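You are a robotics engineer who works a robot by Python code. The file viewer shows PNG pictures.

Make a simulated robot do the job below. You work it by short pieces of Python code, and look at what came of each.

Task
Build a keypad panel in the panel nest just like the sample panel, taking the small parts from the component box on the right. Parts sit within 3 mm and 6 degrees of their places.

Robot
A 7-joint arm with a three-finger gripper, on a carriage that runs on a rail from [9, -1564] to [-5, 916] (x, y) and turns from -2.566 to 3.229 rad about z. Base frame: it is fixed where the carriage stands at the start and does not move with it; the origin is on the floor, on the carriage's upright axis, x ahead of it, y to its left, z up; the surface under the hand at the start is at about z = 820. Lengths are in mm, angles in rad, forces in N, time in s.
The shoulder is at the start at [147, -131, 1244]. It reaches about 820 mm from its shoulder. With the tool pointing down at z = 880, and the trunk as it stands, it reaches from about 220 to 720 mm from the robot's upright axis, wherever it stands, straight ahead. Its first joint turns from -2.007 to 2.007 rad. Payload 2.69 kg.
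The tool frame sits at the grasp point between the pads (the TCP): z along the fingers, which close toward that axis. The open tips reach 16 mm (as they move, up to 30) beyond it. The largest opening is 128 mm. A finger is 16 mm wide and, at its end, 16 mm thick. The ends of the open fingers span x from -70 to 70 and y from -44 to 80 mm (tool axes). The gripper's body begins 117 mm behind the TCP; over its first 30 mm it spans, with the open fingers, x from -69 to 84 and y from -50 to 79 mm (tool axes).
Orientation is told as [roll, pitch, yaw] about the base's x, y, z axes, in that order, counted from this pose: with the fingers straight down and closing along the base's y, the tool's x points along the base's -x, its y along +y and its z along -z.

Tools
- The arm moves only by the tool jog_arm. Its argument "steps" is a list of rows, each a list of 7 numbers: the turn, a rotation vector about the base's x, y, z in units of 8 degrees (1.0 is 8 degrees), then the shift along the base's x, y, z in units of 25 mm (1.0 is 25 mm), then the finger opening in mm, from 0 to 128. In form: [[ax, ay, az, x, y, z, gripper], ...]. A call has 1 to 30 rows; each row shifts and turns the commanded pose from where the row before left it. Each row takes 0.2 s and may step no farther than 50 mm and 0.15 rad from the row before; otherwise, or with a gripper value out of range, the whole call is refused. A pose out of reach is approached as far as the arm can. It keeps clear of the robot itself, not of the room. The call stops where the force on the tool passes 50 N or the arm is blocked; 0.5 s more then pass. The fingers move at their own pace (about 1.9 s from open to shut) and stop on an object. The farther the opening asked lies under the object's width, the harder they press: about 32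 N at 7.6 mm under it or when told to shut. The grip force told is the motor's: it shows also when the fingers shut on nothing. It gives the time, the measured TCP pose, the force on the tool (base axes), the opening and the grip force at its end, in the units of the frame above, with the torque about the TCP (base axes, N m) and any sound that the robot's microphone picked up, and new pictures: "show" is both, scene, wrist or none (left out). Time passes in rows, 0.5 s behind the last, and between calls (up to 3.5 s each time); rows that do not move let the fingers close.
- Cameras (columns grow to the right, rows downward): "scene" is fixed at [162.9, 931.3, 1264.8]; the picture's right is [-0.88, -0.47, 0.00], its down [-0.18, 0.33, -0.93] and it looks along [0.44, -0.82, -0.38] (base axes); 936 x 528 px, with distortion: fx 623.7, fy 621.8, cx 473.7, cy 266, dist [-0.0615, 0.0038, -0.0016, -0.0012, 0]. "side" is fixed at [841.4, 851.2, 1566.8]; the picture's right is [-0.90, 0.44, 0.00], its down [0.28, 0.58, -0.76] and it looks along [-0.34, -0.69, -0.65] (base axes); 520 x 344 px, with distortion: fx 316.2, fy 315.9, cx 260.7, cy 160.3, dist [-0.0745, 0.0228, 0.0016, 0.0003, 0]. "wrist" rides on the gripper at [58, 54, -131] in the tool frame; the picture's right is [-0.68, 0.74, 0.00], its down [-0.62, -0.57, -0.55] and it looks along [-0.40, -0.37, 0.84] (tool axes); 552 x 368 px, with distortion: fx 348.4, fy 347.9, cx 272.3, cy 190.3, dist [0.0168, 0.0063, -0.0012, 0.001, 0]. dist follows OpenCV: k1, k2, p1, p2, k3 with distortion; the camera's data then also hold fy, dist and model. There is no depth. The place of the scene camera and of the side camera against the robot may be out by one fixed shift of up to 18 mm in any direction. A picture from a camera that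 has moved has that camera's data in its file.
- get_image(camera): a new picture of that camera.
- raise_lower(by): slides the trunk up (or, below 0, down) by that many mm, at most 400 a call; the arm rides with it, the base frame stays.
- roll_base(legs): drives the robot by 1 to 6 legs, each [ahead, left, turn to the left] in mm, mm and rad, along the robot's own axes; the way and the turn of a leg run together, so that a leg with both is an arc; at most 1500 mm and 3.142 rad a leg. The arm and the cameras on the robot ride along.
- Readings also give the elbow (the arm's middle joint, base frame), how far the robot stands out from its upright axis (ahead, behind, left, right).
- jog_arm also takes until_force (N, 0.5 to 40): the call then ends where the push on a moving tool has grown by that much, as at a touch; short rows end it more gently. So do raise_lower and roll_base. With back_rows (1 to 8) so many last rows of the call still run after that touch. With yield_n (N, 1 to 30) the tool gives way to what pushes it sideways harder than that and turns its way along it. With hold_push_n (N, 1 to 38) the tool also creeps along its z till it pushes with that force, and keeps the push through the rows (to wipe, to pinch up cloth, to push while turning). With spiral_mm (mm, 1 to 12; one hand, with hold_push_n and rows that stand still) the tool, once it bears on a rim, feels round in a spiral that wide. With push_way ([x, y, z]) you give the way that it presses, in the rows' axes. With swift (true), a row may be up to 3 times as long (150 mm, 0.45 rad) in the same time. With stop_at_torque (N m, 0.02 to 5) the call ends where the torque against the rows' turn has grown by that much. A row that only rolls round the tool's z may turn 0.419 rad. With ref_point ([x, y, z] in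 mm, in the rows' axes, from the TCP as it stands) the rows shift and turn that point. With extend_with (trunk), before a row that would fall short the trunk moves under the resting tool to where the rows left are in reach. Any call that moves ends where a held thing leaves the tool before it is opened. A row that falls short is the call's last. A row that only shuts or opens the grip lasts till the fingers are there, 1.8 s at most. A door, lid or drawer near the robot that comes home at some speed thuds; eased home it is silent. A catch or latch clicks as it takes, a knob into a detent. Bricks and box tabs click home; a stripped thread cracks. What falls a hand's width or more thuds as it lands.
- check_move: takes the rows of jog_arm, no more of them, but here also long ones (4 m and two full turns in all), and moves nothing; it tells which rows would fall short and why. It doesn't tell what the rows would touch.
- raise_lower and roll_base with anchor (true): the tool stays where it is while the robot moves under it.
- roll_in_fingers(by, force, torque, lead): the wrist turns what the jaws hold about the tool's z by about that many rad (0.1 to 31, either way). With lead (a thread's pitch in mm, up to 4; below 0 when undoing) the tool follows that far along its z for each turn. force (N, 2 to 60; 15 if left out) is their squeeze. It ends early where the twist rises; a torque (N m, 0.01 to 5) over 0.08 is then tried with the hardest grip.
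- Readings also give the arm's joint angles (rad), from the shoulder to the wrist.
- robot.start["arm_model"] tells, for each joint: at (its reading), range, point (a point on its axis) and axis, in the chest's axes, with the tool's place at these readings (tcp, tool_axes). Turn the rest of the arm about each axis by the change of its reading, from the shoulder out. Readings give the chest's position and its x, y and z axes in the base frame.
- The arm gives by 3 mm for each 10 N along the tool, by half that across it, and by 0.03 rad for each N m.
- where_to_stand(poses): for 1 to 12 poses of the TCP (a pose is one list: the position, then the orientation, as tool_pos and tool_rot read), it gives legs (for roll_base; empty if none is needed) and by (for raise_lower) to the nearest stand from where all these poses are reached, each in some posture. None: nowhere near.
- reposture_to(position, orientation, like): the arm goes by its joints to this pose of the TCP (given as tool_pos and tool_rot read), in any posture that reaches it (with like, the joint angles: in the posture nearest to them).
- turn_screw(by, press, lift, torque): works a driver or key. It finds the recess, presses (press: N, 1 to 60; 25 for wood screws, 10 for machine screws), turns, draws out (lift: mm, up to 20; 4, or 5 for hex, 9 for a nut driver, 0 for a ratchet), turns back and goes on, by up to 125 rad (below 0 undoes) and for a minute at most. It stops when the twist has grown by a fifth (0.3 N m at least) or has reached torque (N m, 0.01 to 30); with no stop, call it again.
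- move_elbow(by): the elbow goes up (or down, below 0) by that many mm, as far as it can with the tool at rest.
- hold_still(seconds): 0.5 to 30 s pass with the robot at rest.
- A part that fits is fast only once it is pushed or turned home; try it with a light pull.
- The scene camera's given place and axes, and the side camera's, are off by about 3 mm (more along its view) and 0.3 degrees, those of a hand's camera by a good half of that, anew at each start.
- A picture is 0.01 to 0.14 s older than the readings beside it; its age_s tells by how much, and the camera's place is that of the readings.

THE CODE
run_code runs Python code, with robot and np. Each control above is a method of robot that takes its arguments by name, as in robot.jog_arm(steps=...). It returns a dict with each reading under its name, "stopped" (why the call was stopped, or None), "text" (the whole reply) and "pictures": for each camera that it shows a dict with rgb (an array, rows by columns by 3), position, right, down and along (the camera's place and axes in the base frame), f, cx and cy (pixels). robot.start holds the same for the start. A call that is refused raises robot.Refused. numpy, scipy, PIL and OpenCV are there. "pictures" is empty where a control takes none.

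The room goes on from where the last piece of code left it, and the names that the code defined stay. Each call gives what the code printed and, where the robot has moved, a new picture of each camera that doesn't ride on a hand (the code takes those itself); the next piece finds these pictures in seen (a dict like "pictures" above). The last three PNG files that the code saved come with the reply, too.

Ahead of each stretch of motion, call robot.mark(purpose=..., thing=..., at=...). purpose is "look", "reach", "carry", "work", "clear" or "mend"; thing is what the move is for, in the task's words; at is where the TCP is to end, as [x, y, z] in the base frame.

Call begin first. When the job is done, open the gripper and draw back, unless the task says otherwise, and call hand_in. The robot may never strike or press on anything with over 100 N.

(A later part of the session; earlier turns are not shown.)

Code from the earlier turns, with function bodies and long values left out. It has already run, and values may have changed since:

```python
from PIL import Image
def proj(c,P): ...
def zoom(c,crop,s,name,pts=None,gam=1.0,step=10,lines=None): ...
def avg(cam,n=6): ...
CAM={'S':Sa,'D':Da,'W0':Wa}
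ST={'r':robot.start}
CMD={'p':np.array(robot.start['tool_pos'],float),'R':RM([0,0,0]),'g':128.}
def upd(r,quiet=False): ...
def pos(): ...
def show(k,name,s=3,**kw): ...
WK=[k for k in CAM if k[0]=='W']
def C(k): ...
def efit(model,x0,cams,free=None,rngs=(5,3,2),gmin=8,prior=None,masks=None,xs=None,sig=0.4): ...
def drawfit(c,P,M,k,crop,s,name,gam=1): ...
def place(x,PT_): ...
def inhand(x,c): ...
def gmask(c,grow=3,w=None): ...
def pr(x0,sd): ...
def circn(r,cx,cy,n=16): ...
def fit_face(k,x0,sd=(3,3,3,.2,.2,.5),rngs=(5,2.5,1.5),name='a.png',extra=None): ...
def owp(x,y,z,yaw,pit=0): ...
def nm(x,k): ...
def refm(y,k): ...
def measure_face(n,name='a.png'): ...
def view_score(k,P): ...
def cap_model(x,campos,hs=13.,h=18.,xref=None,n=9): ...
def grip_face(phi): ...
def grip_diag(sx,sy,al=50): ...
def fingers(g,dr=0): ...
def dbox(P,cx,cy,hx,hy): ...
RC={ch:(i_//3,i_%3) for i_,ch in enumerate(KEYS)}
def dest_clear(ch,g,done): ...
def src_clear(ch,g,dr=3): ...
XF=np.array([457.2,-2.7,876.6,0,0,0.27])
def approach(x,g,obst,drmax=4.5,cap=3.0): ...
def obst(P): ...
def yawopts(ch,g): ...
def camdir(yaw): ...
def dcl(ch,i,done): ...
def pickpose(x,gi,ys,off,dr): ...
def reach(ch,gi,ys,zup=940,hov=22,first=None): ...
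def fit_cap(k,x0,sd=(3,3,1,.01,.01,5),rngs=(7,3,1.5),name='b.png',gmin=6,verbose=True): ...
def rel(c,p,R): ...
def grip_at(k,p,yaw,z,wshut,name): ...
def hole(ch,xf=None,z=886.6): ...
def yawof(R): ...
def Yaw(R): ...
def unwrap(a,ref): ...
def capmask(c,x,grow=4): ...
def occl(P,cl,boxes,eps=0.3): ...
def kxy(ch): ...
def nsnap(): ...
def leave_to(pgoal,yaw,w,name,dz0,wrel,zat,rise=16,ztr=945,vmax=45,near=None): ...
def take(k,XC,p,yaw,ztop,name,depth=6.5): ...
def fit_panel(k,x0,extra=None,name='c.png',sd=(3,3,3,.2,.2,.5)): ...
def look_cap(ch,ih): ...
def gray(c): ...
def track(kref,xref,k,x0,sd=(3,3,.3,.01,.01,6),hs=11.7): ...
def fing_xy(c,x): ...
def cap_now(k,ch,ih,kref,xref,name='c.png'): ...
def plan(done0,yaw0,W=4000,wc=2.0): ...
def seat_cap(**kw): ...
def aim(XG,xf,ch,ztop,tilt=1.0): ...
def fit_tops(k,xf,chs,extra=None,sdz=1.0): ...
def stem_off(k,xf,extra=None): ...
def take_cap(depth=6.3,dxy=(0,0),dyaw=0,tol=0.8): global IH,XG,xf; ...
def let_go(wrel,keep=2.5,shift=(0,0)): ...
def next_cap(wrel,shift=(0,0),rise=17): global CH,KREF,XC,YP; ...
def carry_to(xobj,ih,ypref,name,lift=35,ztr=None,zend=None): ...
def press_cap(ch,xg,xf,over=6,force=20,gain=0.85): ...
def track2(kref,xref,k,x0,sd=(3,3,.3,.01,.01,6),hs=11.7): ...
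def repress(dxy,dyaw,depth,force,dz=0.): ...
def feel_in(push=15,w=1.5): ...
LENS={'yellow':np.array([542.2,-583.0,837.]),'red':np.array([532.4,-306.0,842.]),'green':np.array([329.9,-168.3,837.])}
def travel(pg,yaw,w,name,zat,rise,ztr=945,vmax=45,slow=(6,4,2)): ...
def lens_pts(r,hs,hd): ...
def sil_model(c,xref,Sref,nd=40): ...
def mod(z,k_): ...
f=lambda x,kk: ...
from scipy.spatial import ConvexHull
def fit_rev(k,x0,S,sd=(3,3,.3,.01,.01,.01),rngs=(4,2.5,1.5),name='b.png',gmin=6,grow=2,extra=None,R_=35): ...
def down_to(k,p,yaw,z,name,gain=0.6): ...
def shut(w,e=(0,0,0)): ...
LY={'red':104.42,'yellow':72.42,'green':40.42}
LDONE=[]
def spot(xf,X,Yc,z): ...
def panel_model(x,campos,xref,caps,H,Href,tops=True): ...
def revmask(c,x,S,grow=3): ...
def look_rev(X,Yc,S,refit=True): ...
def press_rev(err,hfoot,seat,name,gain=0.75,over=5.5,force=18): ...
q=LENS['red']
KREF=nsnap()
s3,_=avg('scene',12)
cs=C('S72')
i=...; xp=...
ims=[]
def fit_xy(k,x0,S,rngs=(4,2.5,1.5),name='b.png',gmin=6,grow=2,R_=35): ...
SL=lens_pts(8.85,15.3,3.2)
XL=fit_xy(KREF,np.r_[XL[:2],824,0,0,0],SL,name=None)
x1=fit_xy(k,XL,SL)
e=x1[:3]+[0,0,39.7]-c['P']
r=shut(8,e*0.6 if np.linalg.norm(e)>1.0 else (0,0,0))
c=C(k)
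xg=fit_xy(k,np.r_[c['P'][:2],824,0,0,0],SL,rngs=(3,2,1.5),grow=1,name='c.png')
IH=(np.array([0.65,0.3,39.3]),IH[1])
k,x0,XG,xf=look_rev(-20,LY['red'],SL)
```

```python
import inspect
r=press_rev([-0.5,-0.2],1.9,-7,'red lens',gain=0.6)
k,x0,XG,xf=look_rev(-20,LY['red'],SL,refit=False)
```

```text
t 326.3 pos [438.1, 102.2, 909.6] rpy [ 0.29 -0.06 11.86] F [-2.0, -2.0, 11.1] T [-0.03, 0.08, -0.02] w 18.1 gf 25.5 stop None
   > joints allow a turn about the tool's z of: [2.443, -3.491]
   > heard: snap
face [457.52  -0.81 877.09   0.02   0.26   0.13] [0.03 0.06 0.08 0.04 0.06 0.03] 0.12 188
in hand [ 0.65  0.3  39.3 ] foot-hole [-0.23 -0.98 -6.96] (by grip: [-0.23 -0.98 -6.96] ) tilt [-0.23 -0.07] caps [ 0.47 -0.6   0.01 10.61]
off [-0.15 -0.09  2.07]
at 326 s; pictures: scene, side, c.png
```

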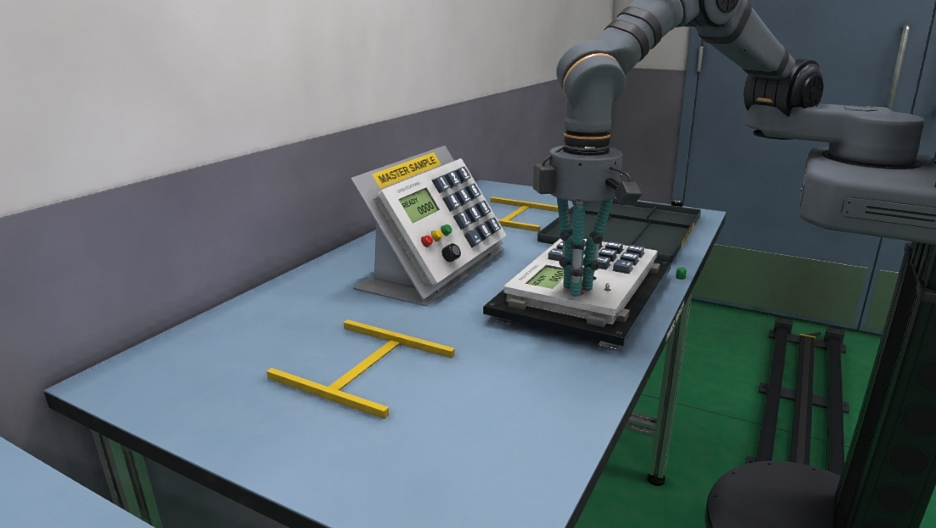

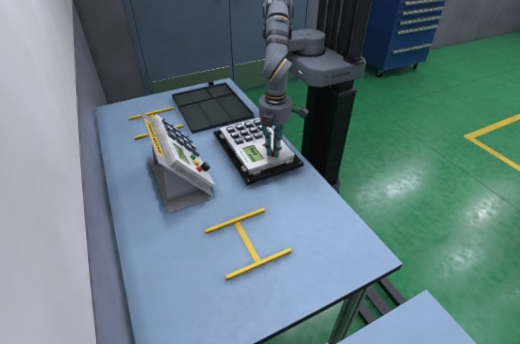

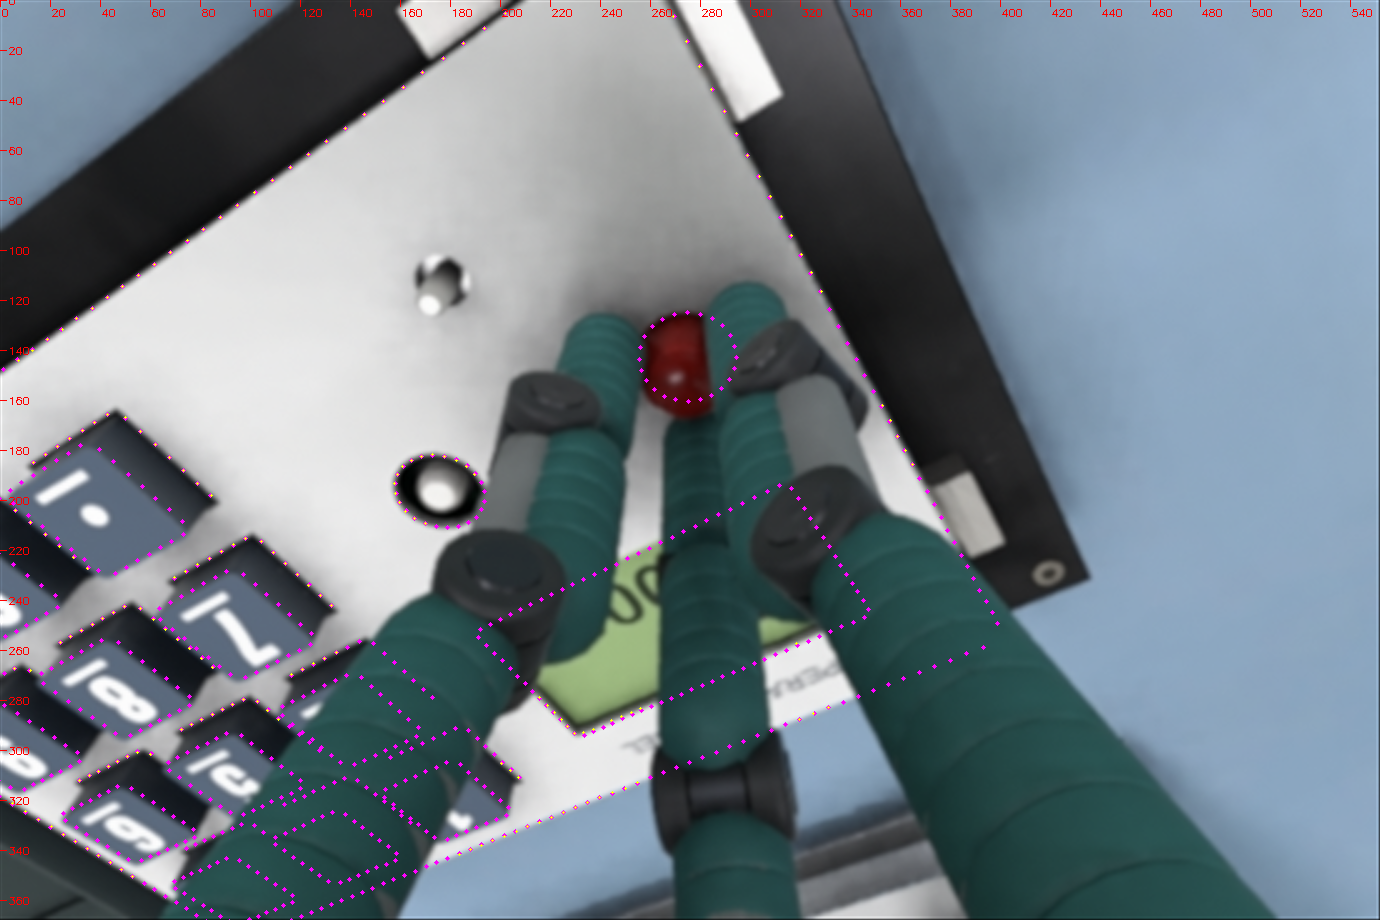

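```python
LDONE.append('red')
r=let_go(23)
assert 'pop' not in r['text']
g=LENS['green']
r=travel(np.r_[g[:2],g[2]+29.5+14]+ST['off'],-5,26,'green lens',858.6,18)
KREF=nsnap(); XL=fit_xy(KREF,[g[0],g[1],819,0,0,0],SL)
show(KREF) if False else None
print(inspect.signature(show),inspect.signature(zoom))
```

```text
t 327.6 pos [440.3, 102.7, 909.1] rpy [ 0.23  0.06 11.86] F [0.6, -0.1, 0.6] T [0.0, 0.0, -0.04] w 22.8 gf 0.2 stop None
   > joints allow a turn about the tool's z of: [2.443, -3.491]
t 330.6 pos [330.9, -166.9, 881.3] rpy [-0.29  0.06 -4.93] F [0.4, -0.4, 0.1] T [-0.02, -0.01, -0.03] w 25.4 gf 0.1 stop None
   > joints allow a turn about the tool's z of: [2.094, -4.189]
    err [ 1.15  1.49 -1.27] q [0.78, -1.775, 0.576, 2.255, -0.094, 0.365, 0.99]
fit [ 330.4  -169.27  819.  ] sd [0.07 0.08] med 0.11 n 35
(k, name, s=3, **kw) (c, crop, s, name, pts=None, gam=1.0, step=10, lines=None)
at 331 s; pictures: scene, side, b.png
```

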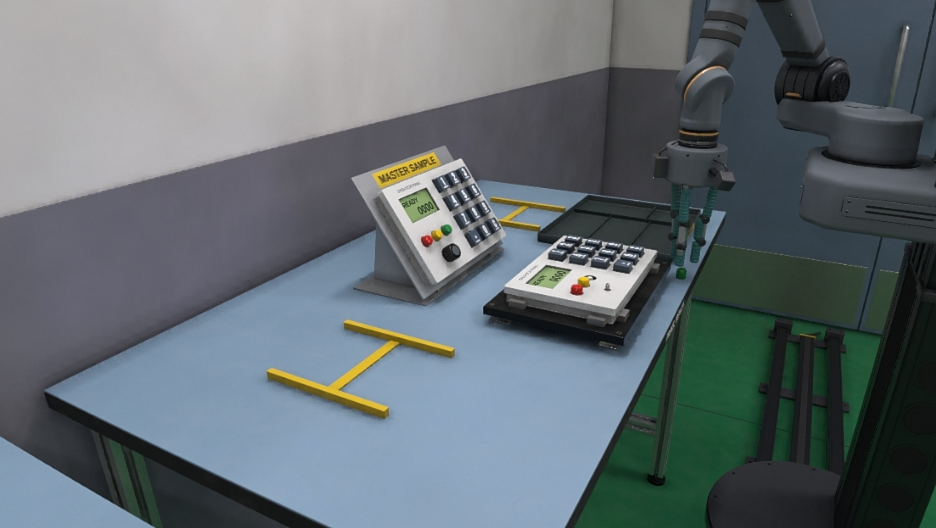

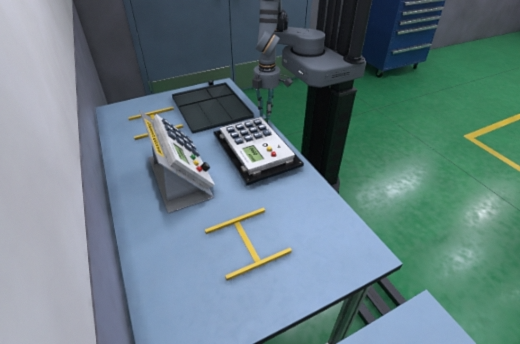

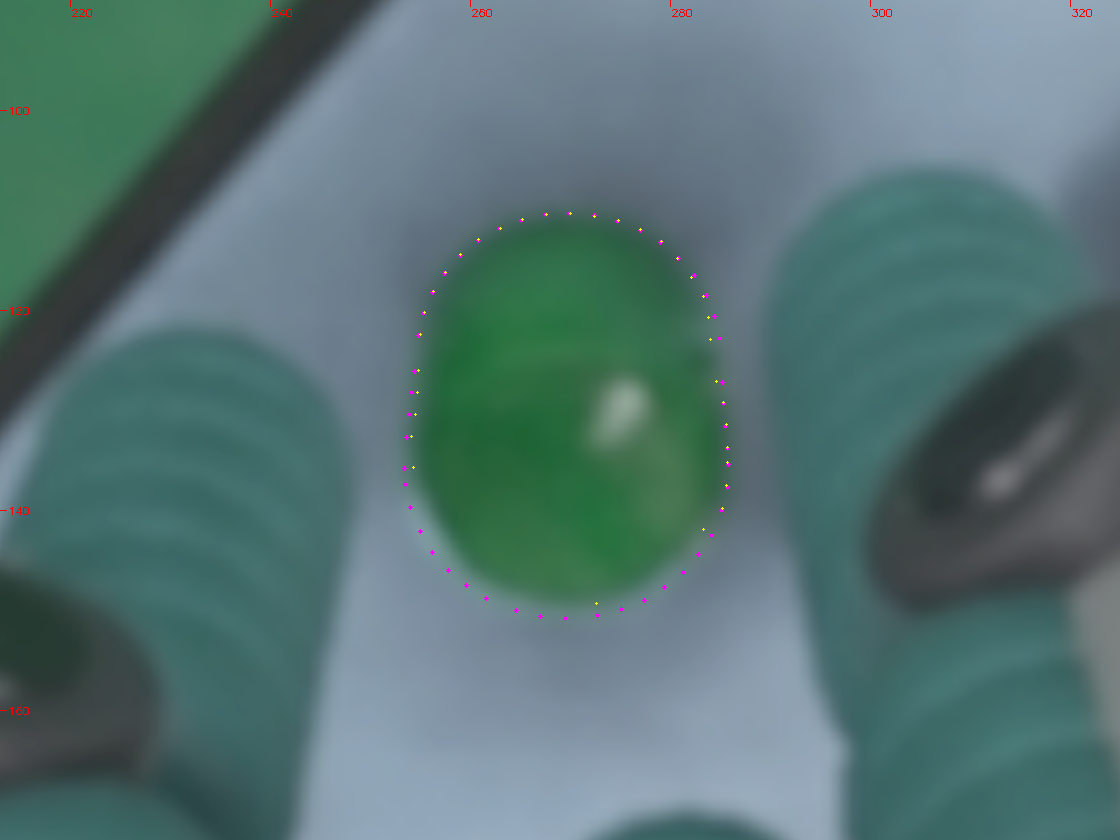

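```python
show(KREF,'a.png',2)
c=C(KREF);print(c['P'],ST['off'],CMD['p'],pos())
```

```text
[ 330.84 -166.57  881.06] [-0.15 -0.09  2.07] [ 329.75 -168.39  882.57] [ 330.9 -166.9  881.3]
at 331 s; pictures: a.png
```

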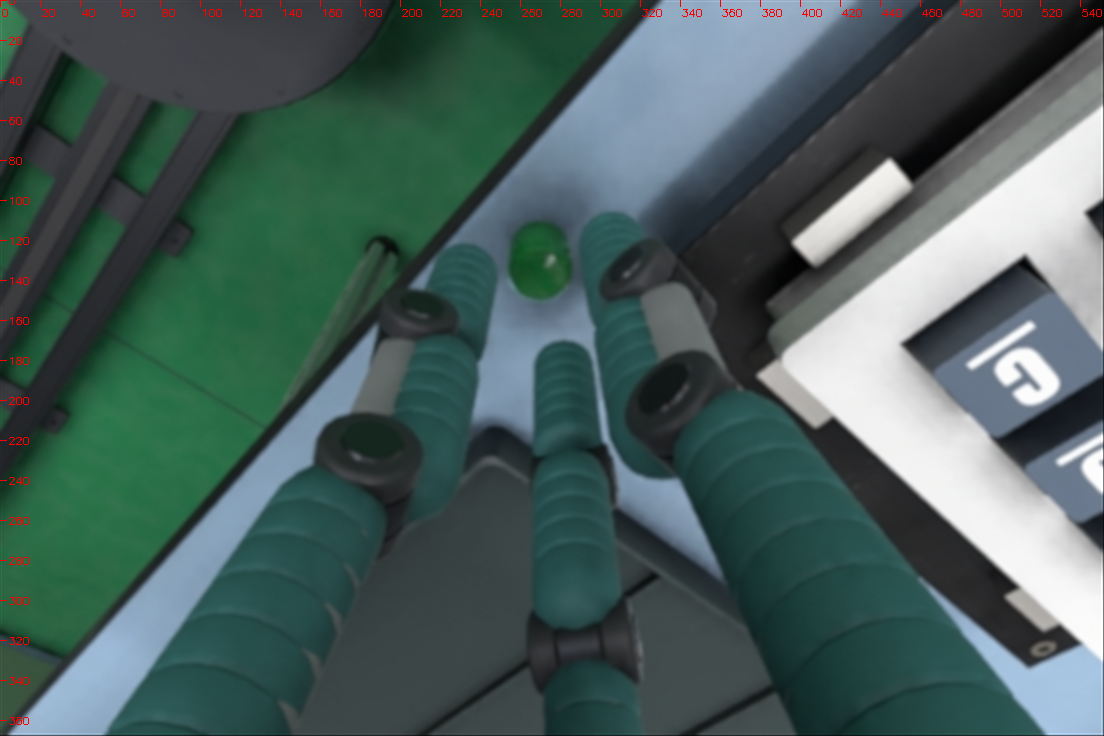

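```python
r=down_to(KREF,XL[:2],-5,858.6,'green lens',gain=.6)
k=nsnap();c=C(k);x=fit_xy(k,XL,SL);print('lens-TCP',x[:3]-c['P'],inhand(x,c)[0],pos(),r['force'])
```

```text
fit [ 330.92 -169.01  819.  ] sd [0.08 0.09] med 0.20 n 30
lens-TCP [ -0.34   0.56 -39.  ] [ 0.4   0.22 39.  ] [ 331.2 -170.1  858.2] [0.3, -0.5, 0.2]
at 332 s; pictures: scene, side, b.png
```

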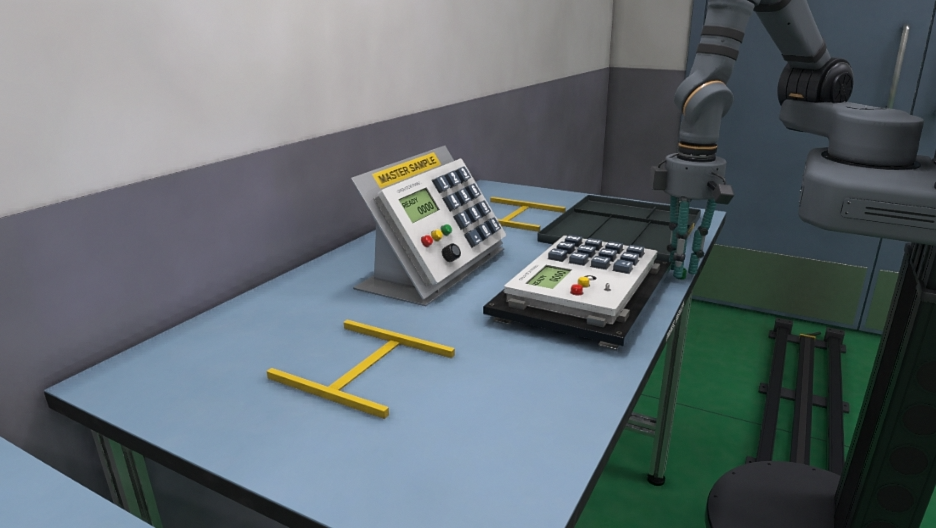

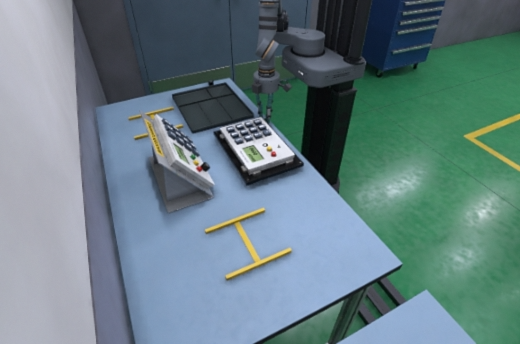

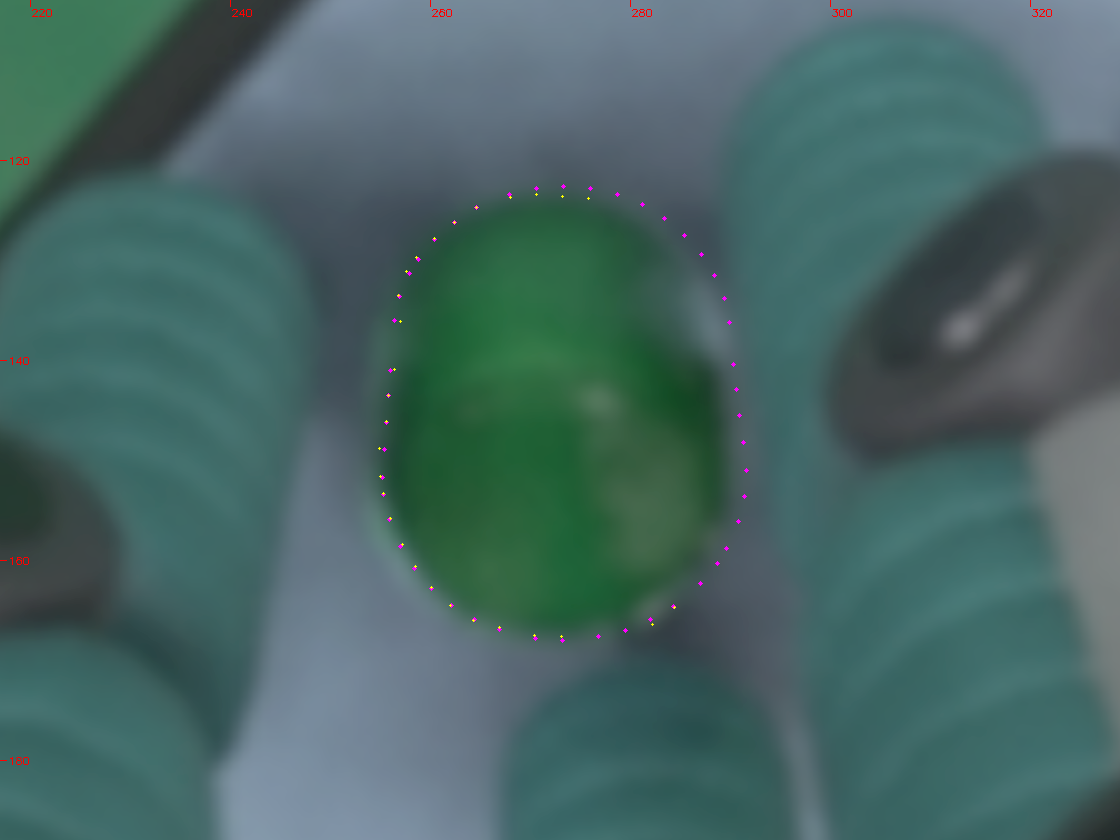

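```python
r=shut(8);ST['held']='green lens'
k=nsnap();c=C(k);xg=fit_xy(k,x,SL);IH=inhand(xg,c);print(IH[0])
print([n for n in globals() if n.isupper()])
```

```text
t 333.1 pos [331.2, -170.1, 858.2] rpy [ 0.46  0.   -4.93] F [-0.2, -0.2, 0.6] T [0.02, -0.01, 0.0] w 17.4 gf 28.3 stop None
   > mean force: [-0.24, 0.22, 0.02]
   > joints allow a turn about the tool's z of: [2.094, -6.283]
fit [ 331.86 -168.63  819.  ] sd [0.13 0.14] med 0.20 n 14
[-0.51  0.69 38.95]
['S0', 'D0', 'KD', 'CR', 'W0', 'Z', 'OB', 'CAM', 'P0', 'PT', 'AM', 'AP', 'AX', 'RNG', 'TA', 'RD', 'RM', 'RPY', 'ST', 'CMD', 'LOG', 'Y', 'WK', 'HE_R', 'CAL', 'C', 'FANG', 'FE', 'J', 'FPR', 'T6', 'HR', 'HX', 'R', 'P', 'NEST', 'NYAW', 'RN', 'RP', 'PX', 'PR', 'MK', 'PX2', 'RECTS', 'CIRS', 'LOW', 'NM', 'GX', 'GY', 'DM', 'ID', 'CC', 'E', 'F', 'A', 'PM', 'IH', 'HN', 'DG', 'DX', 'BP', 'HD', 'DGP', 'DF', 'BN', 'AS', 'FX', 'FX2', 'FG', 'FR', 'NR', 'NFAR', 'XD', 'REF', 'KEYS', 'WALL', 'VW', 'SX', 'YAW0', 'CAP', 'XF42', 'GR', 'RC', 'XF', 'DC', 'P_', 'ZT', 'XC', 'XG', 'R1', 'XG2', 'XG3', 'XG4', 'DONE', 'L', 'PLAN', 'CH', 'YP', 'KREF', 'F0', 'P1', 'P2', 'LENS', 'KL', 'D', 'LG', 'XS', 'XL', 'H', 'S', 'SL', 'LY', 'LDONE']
at 333 s; pictures: scene, side, b.png
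```

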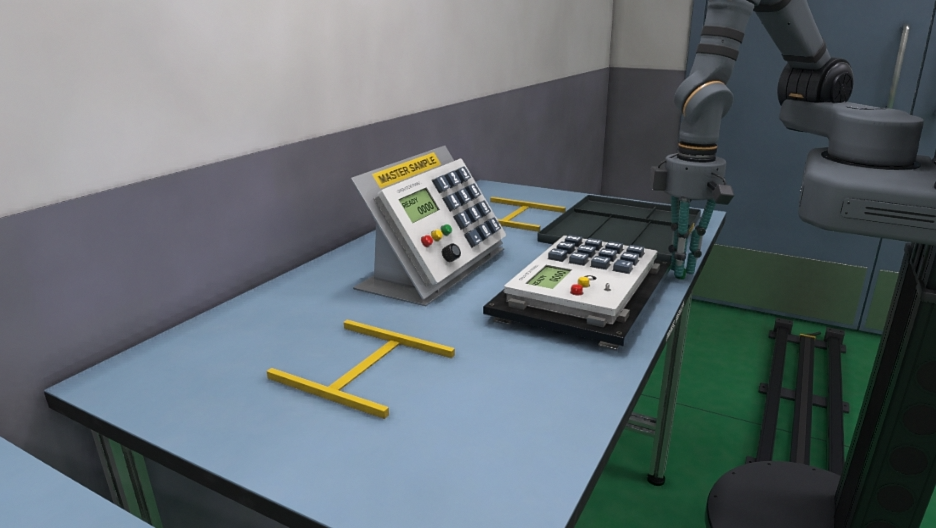

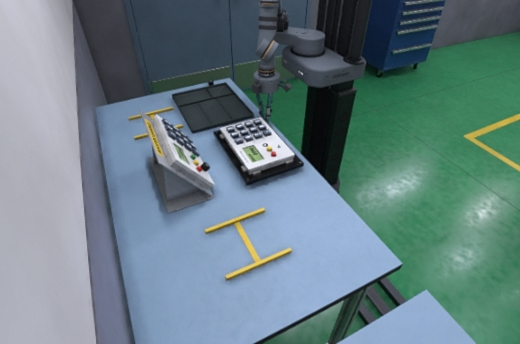

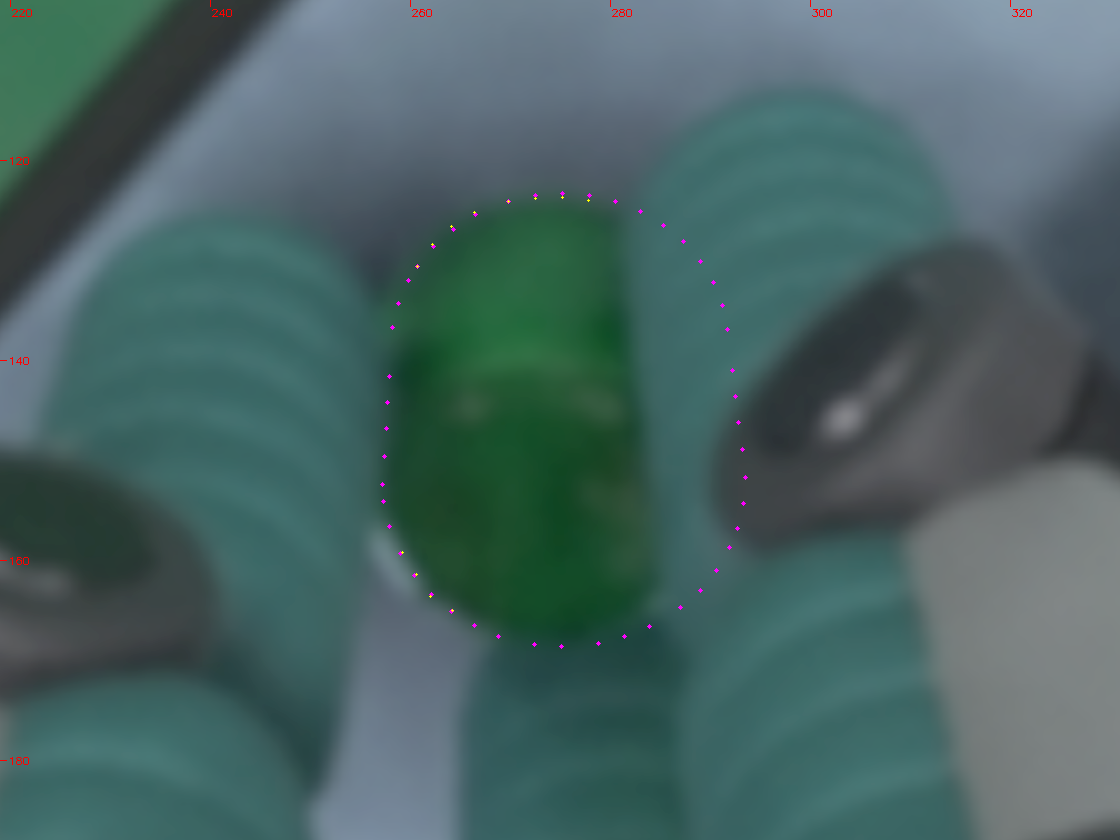

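```python
IH=(np.array([0.15,0.45,39.0]),IH[1])
xo=spot(XF,-20,LY['green'],3.5)+[0.3,-0.4,0,0,0,55]
r=carry_to(xo,IH,50,'green lens',lift=55,ztr=948)
k,x0,XG,xf=look_rev(-20,LY['green'],SL,refit=True)
```

```text
t 335.9 pos [439.4, 37.2, 919.5] rpy [ 0.   -0.17 49.85] F [0.0, 0.8, -0.4] T [0.01, -0.02, -0.01] w 17.4 gf 28.4 stop None
   > joints allow a turn about the tool's z of: [3.142, -2.793]
    err [ 1.57  0.44 -1.66] q [0.169, -1.189, 0.78, 1.511, -0.265, 0.991, -0.113]
fit [438.29  37.01 881.14  -0.51  -0.07  54.8 ] sd [0.14 0.13 0.1  0.01 0.01 0.01] med 0.09 n 15
face [457.87  -3.02 875.83   0.02  -0.1    0.26] [0.04 0.04 0.05 0.04 0.05 0.03] 0.1 210
in hand [ 0.42  0.35 39.  ] foot-hole [ 0.6  -0.3   5.32] (by grip: [ 0.69 -0.03  5.33] ) tilt [-0.53  0.02] caps [ 0.72 -0.78 -0.   10.38]
off [-0.24 -0.62  0.26]
at 336 s; pictures: scene, side, b.png, c.png
```

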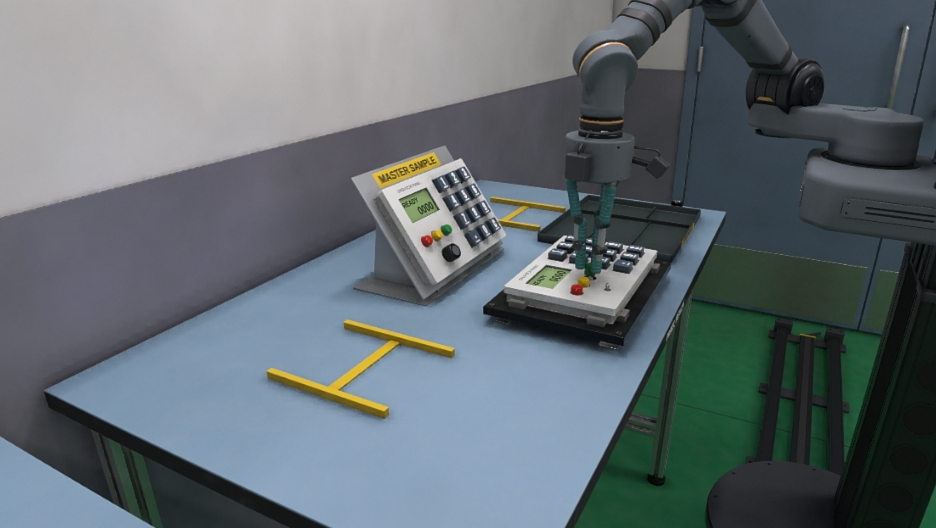

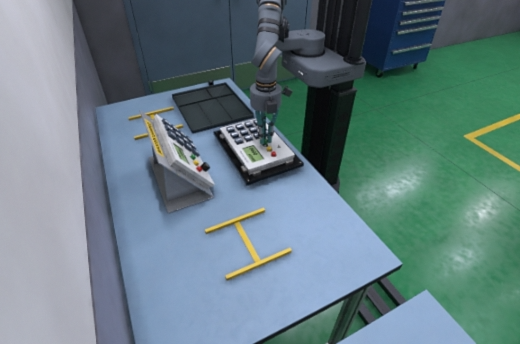

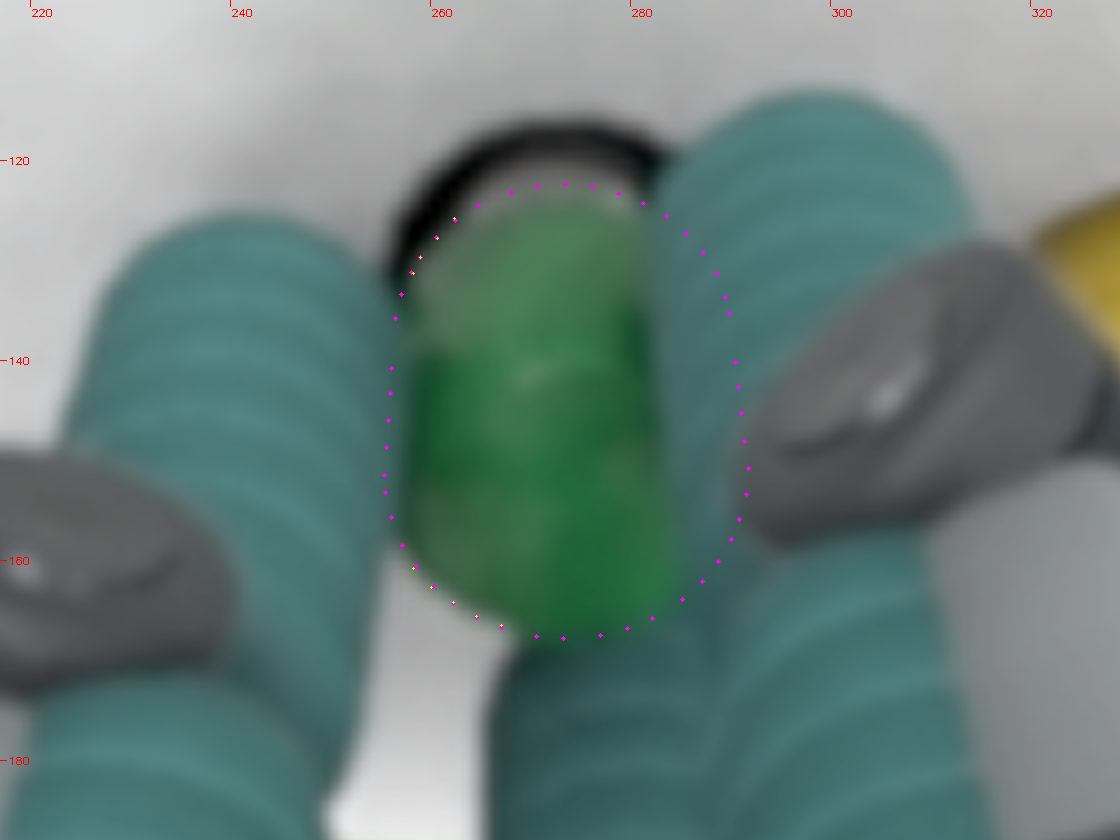

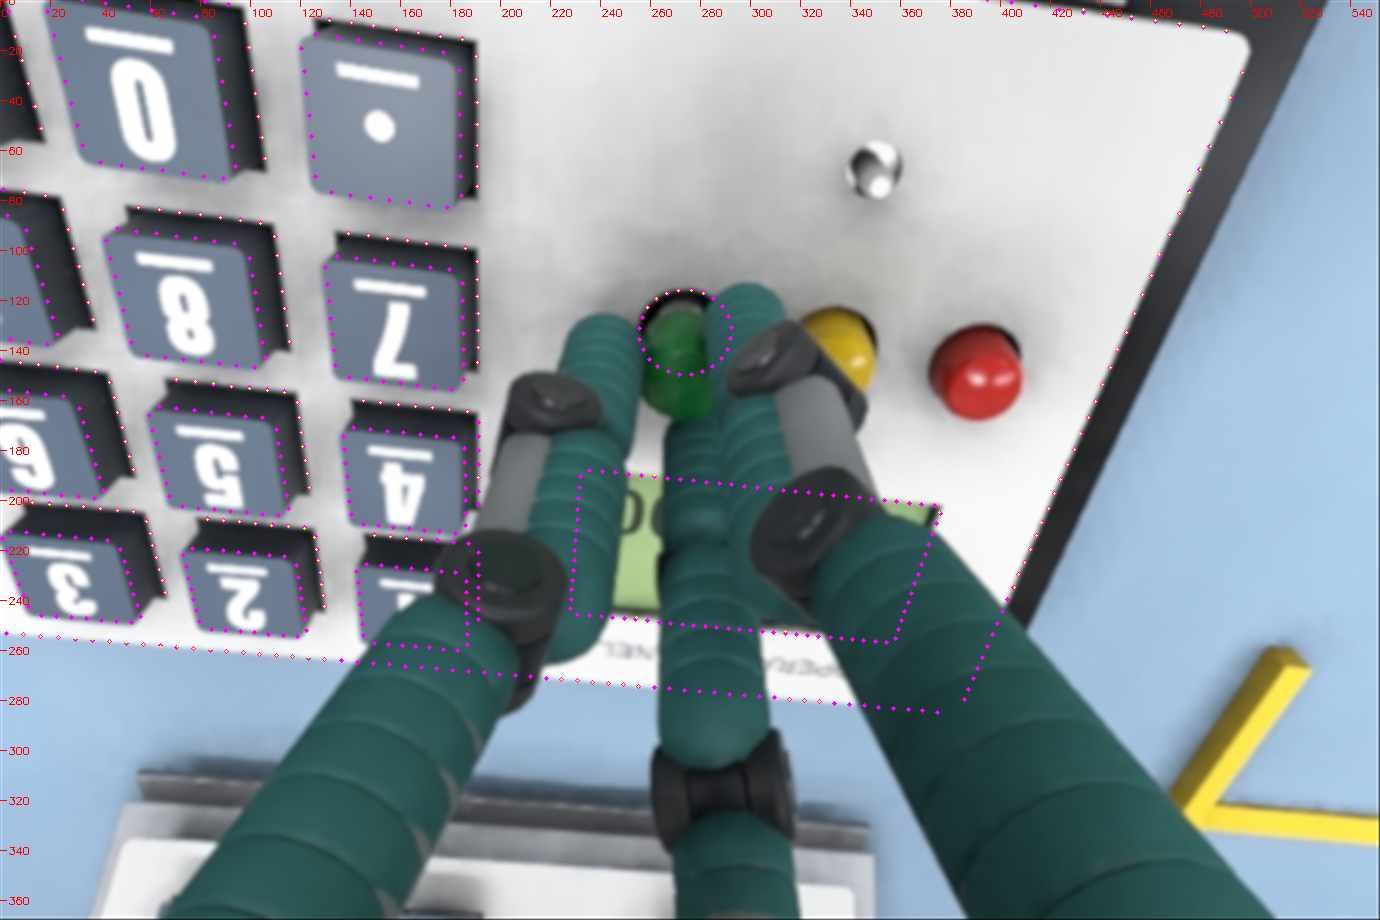

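```python
r=press_rev([0.35,0.35],5.3,-7,'green lens',gain=0.6,over=5.0)
k,x0,XG,xf=look_rev(-20,LY['green'],SL,refit=False)
```

```text
t 338.1 pos [439.7, 39.3, 913.3] rpy [-0.11 -0.4  49.79] F [-0.4, 0.1, 0.3] T [0.04, -0.03, -0.01] w 17.7 gf 28.8 stop stopped in row 8: the force on the tool changed by as much as was asked; the commanded pose now lies on the row's line, as far along as the tool got
   > joints allow a turn about the tool's z of: [3.142, -2.793]
   > stopped in row 8: the force on the tool changed by as much as was asked; the commanded pose now lies on the row's line, as far along as the tool got
face [457.86  -2.85 876.34  -0.03  -0.14   0.28] [0.05 0.04 0.05 0.04 0.05 0.03] 0.11 200
in hand [ 0.15  0.45 39.  ] foot-hole [ 0.63  1.34 -2.  ] (by grip: [ 0.63  1.34 -2.  ] ) tilt [-0.64 -0.13] caps [ 0.7  -0.73 -0.02 10.48]
off [-0.21 -2.14 -0.23]
at 338 s; pictures: scene, side, c.png
```

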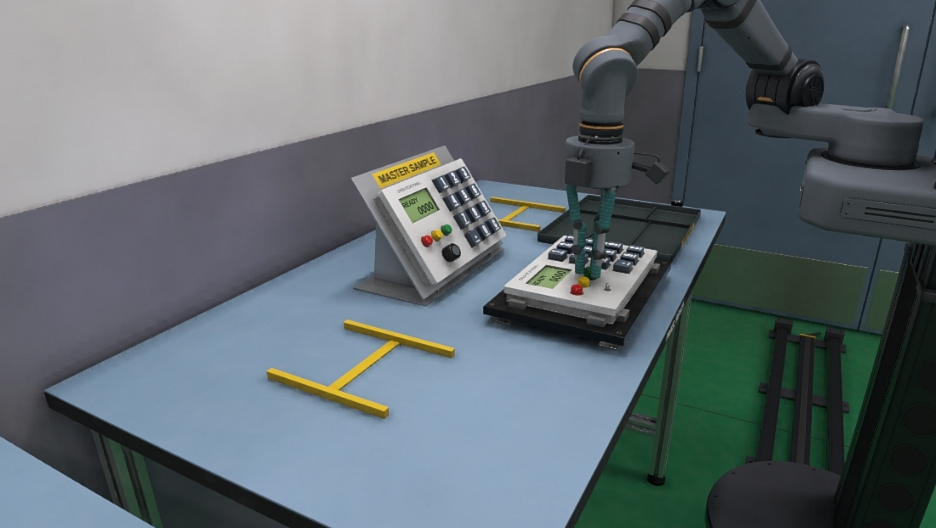

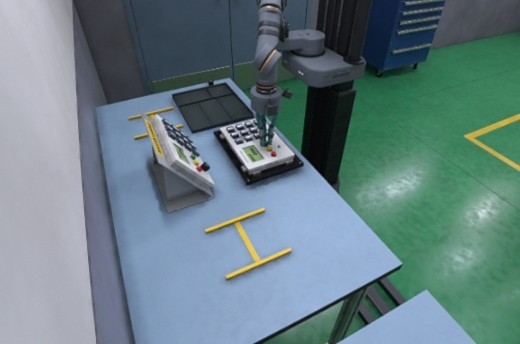

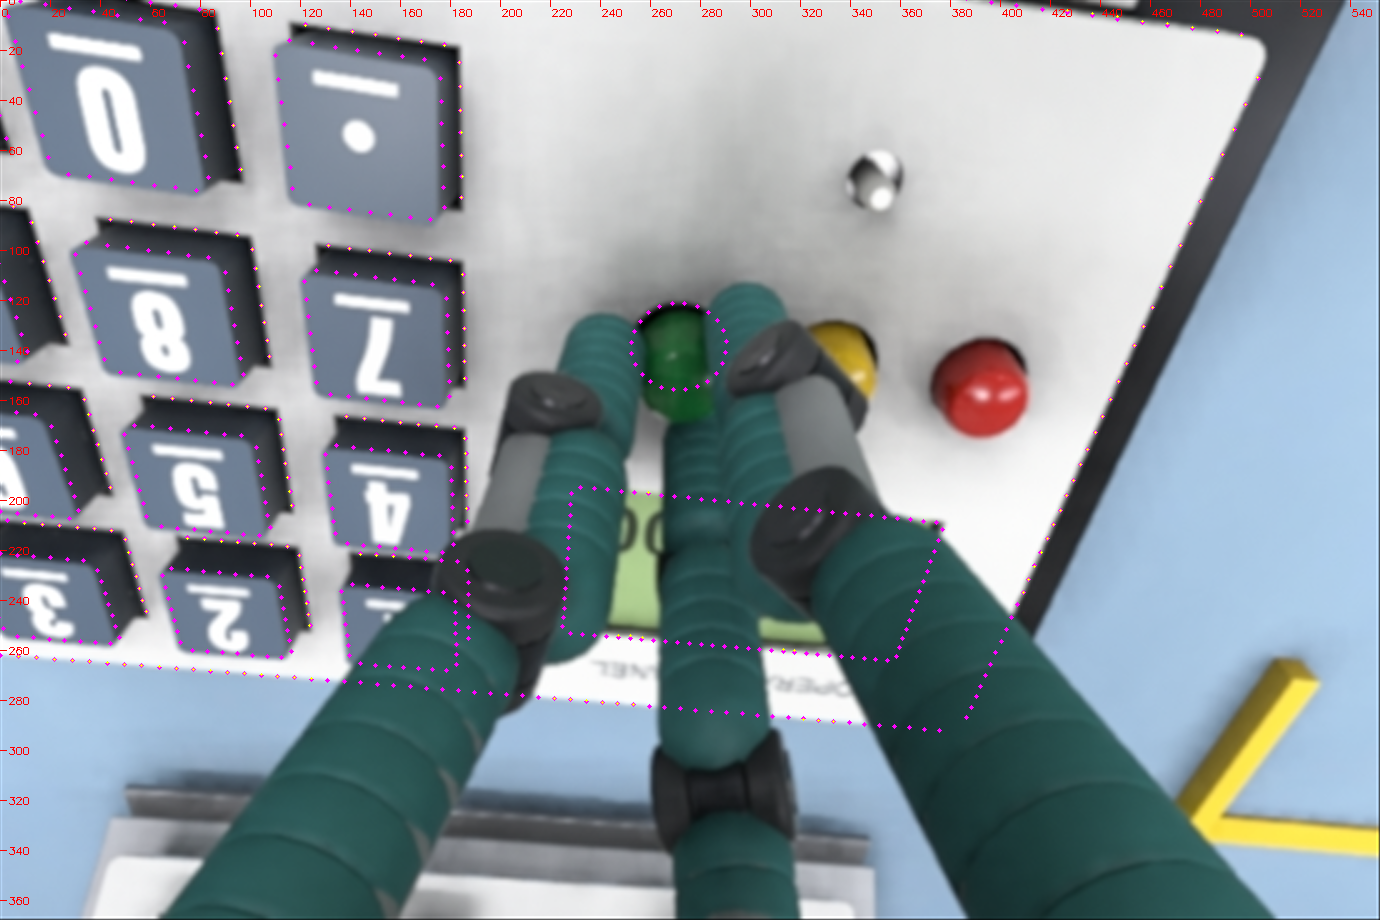

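```python
c=C(k)
def sbs(keys,crop,s,name,gam=.8):
    ims=[]
    for kk in keys:
        cc=C(kk);im=cc['rgb'][crop[1]:crop[3],crop[0]:crop[2]].astype(float)/255
        ims.append(np.array(Image.fromarray((im**gam*255).astype(np.uint8)).resize(((crop[2]-crop[0])*s,(crop[3]-crop[1])*s),Image.BICUBIC)))
    Image.fromarray(np.hstack(ims)).save(name)
from PIL import Image
print(k,ST['n'])
ks=[kk for kk in WK][-3:] if isinstance(WK,dict) else None
print(type(WK),ks)
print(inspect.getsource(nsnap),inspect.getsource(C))
```

```text
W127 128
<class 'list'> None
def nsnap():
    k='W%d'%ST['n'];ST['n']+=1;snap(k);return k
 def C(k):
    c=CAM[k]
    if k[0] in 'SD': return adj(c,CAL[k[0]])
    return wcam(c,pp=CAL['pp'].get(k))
at 338 s; pictures: none, as the robot has not moved
```

```python
sbs(['W126','W127'],(240,105,310,180),11,'a.png')
print(CMD['p'],pos())
```

```text
[437.62  36.55 913.17] [439.7  39.3 913.3]
at 338 s; pictures: a.png
```

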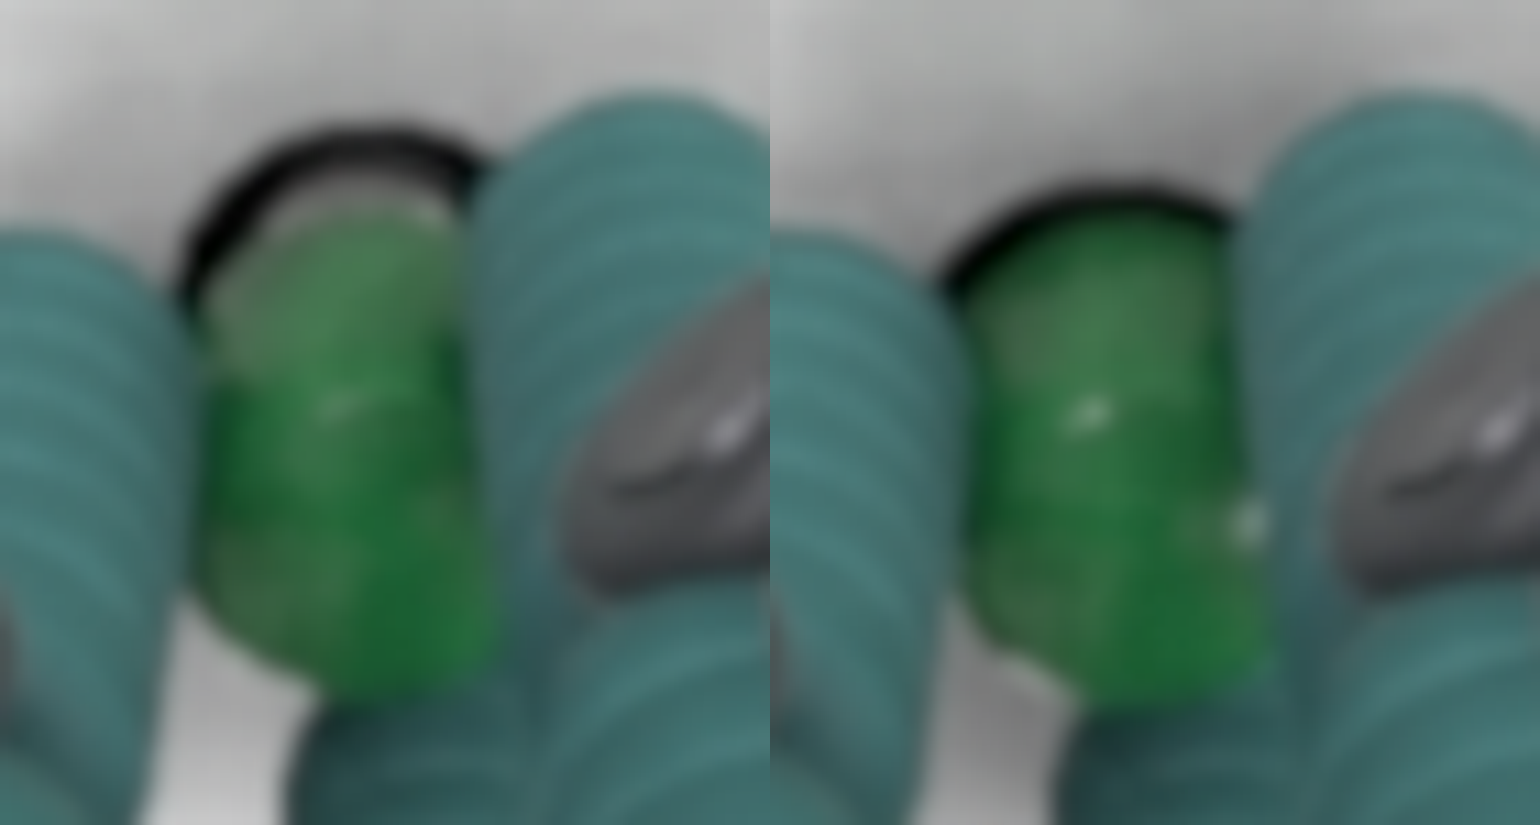

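```python
robot.mark(purpose='work',thing='green lens',at=(pos()+[-0.2,-1.6,-6]).tolist())
d=np.array([-0.2,-1.3,0.2]);r=upd(robot.jog_arm(steps=[[0,0,0,*(d/25),8]]));CMD['p']=CMD['p']+d
IH=(np.array([0.15,0.45,38.2]),IH[1])
k,x0,XG,xf=look_rev(-20,LY['green'],SL,refit=False)
sbs(['W127',k],(240,105,310,180),11,'a.png')
```

```text
t 338.7 pos [440.1, 37.2, 912.8] rpy [ 0.17  0.11 49.85] F [-0.8, 0.8, 0.5] T [0.07, -0.01, -0.02] w 17.7 gf 28.7 stop None
   > joints allow a turn about the tool's z of: [3.142, -2.793]
face [458.62  -2.63 876.48   0.04  -0.04   0.36] [0.04 0.04 0.05 0.04 0.04 0.03] 0.12 203
in hand [ 0.15  0.45 38.2 ] foot-hole [ 0.38 -0.87 -2.4 ] (by grip: [ 0.38 -0.87 -2.4 ] ) tilt [-0.38  0.2 ] caps [ 0.79 -0.81 -0.05 10.37]
off [-0.45 -1.31  1.18]
at 339 s; pictures: scene, side, c.png, a.png
```

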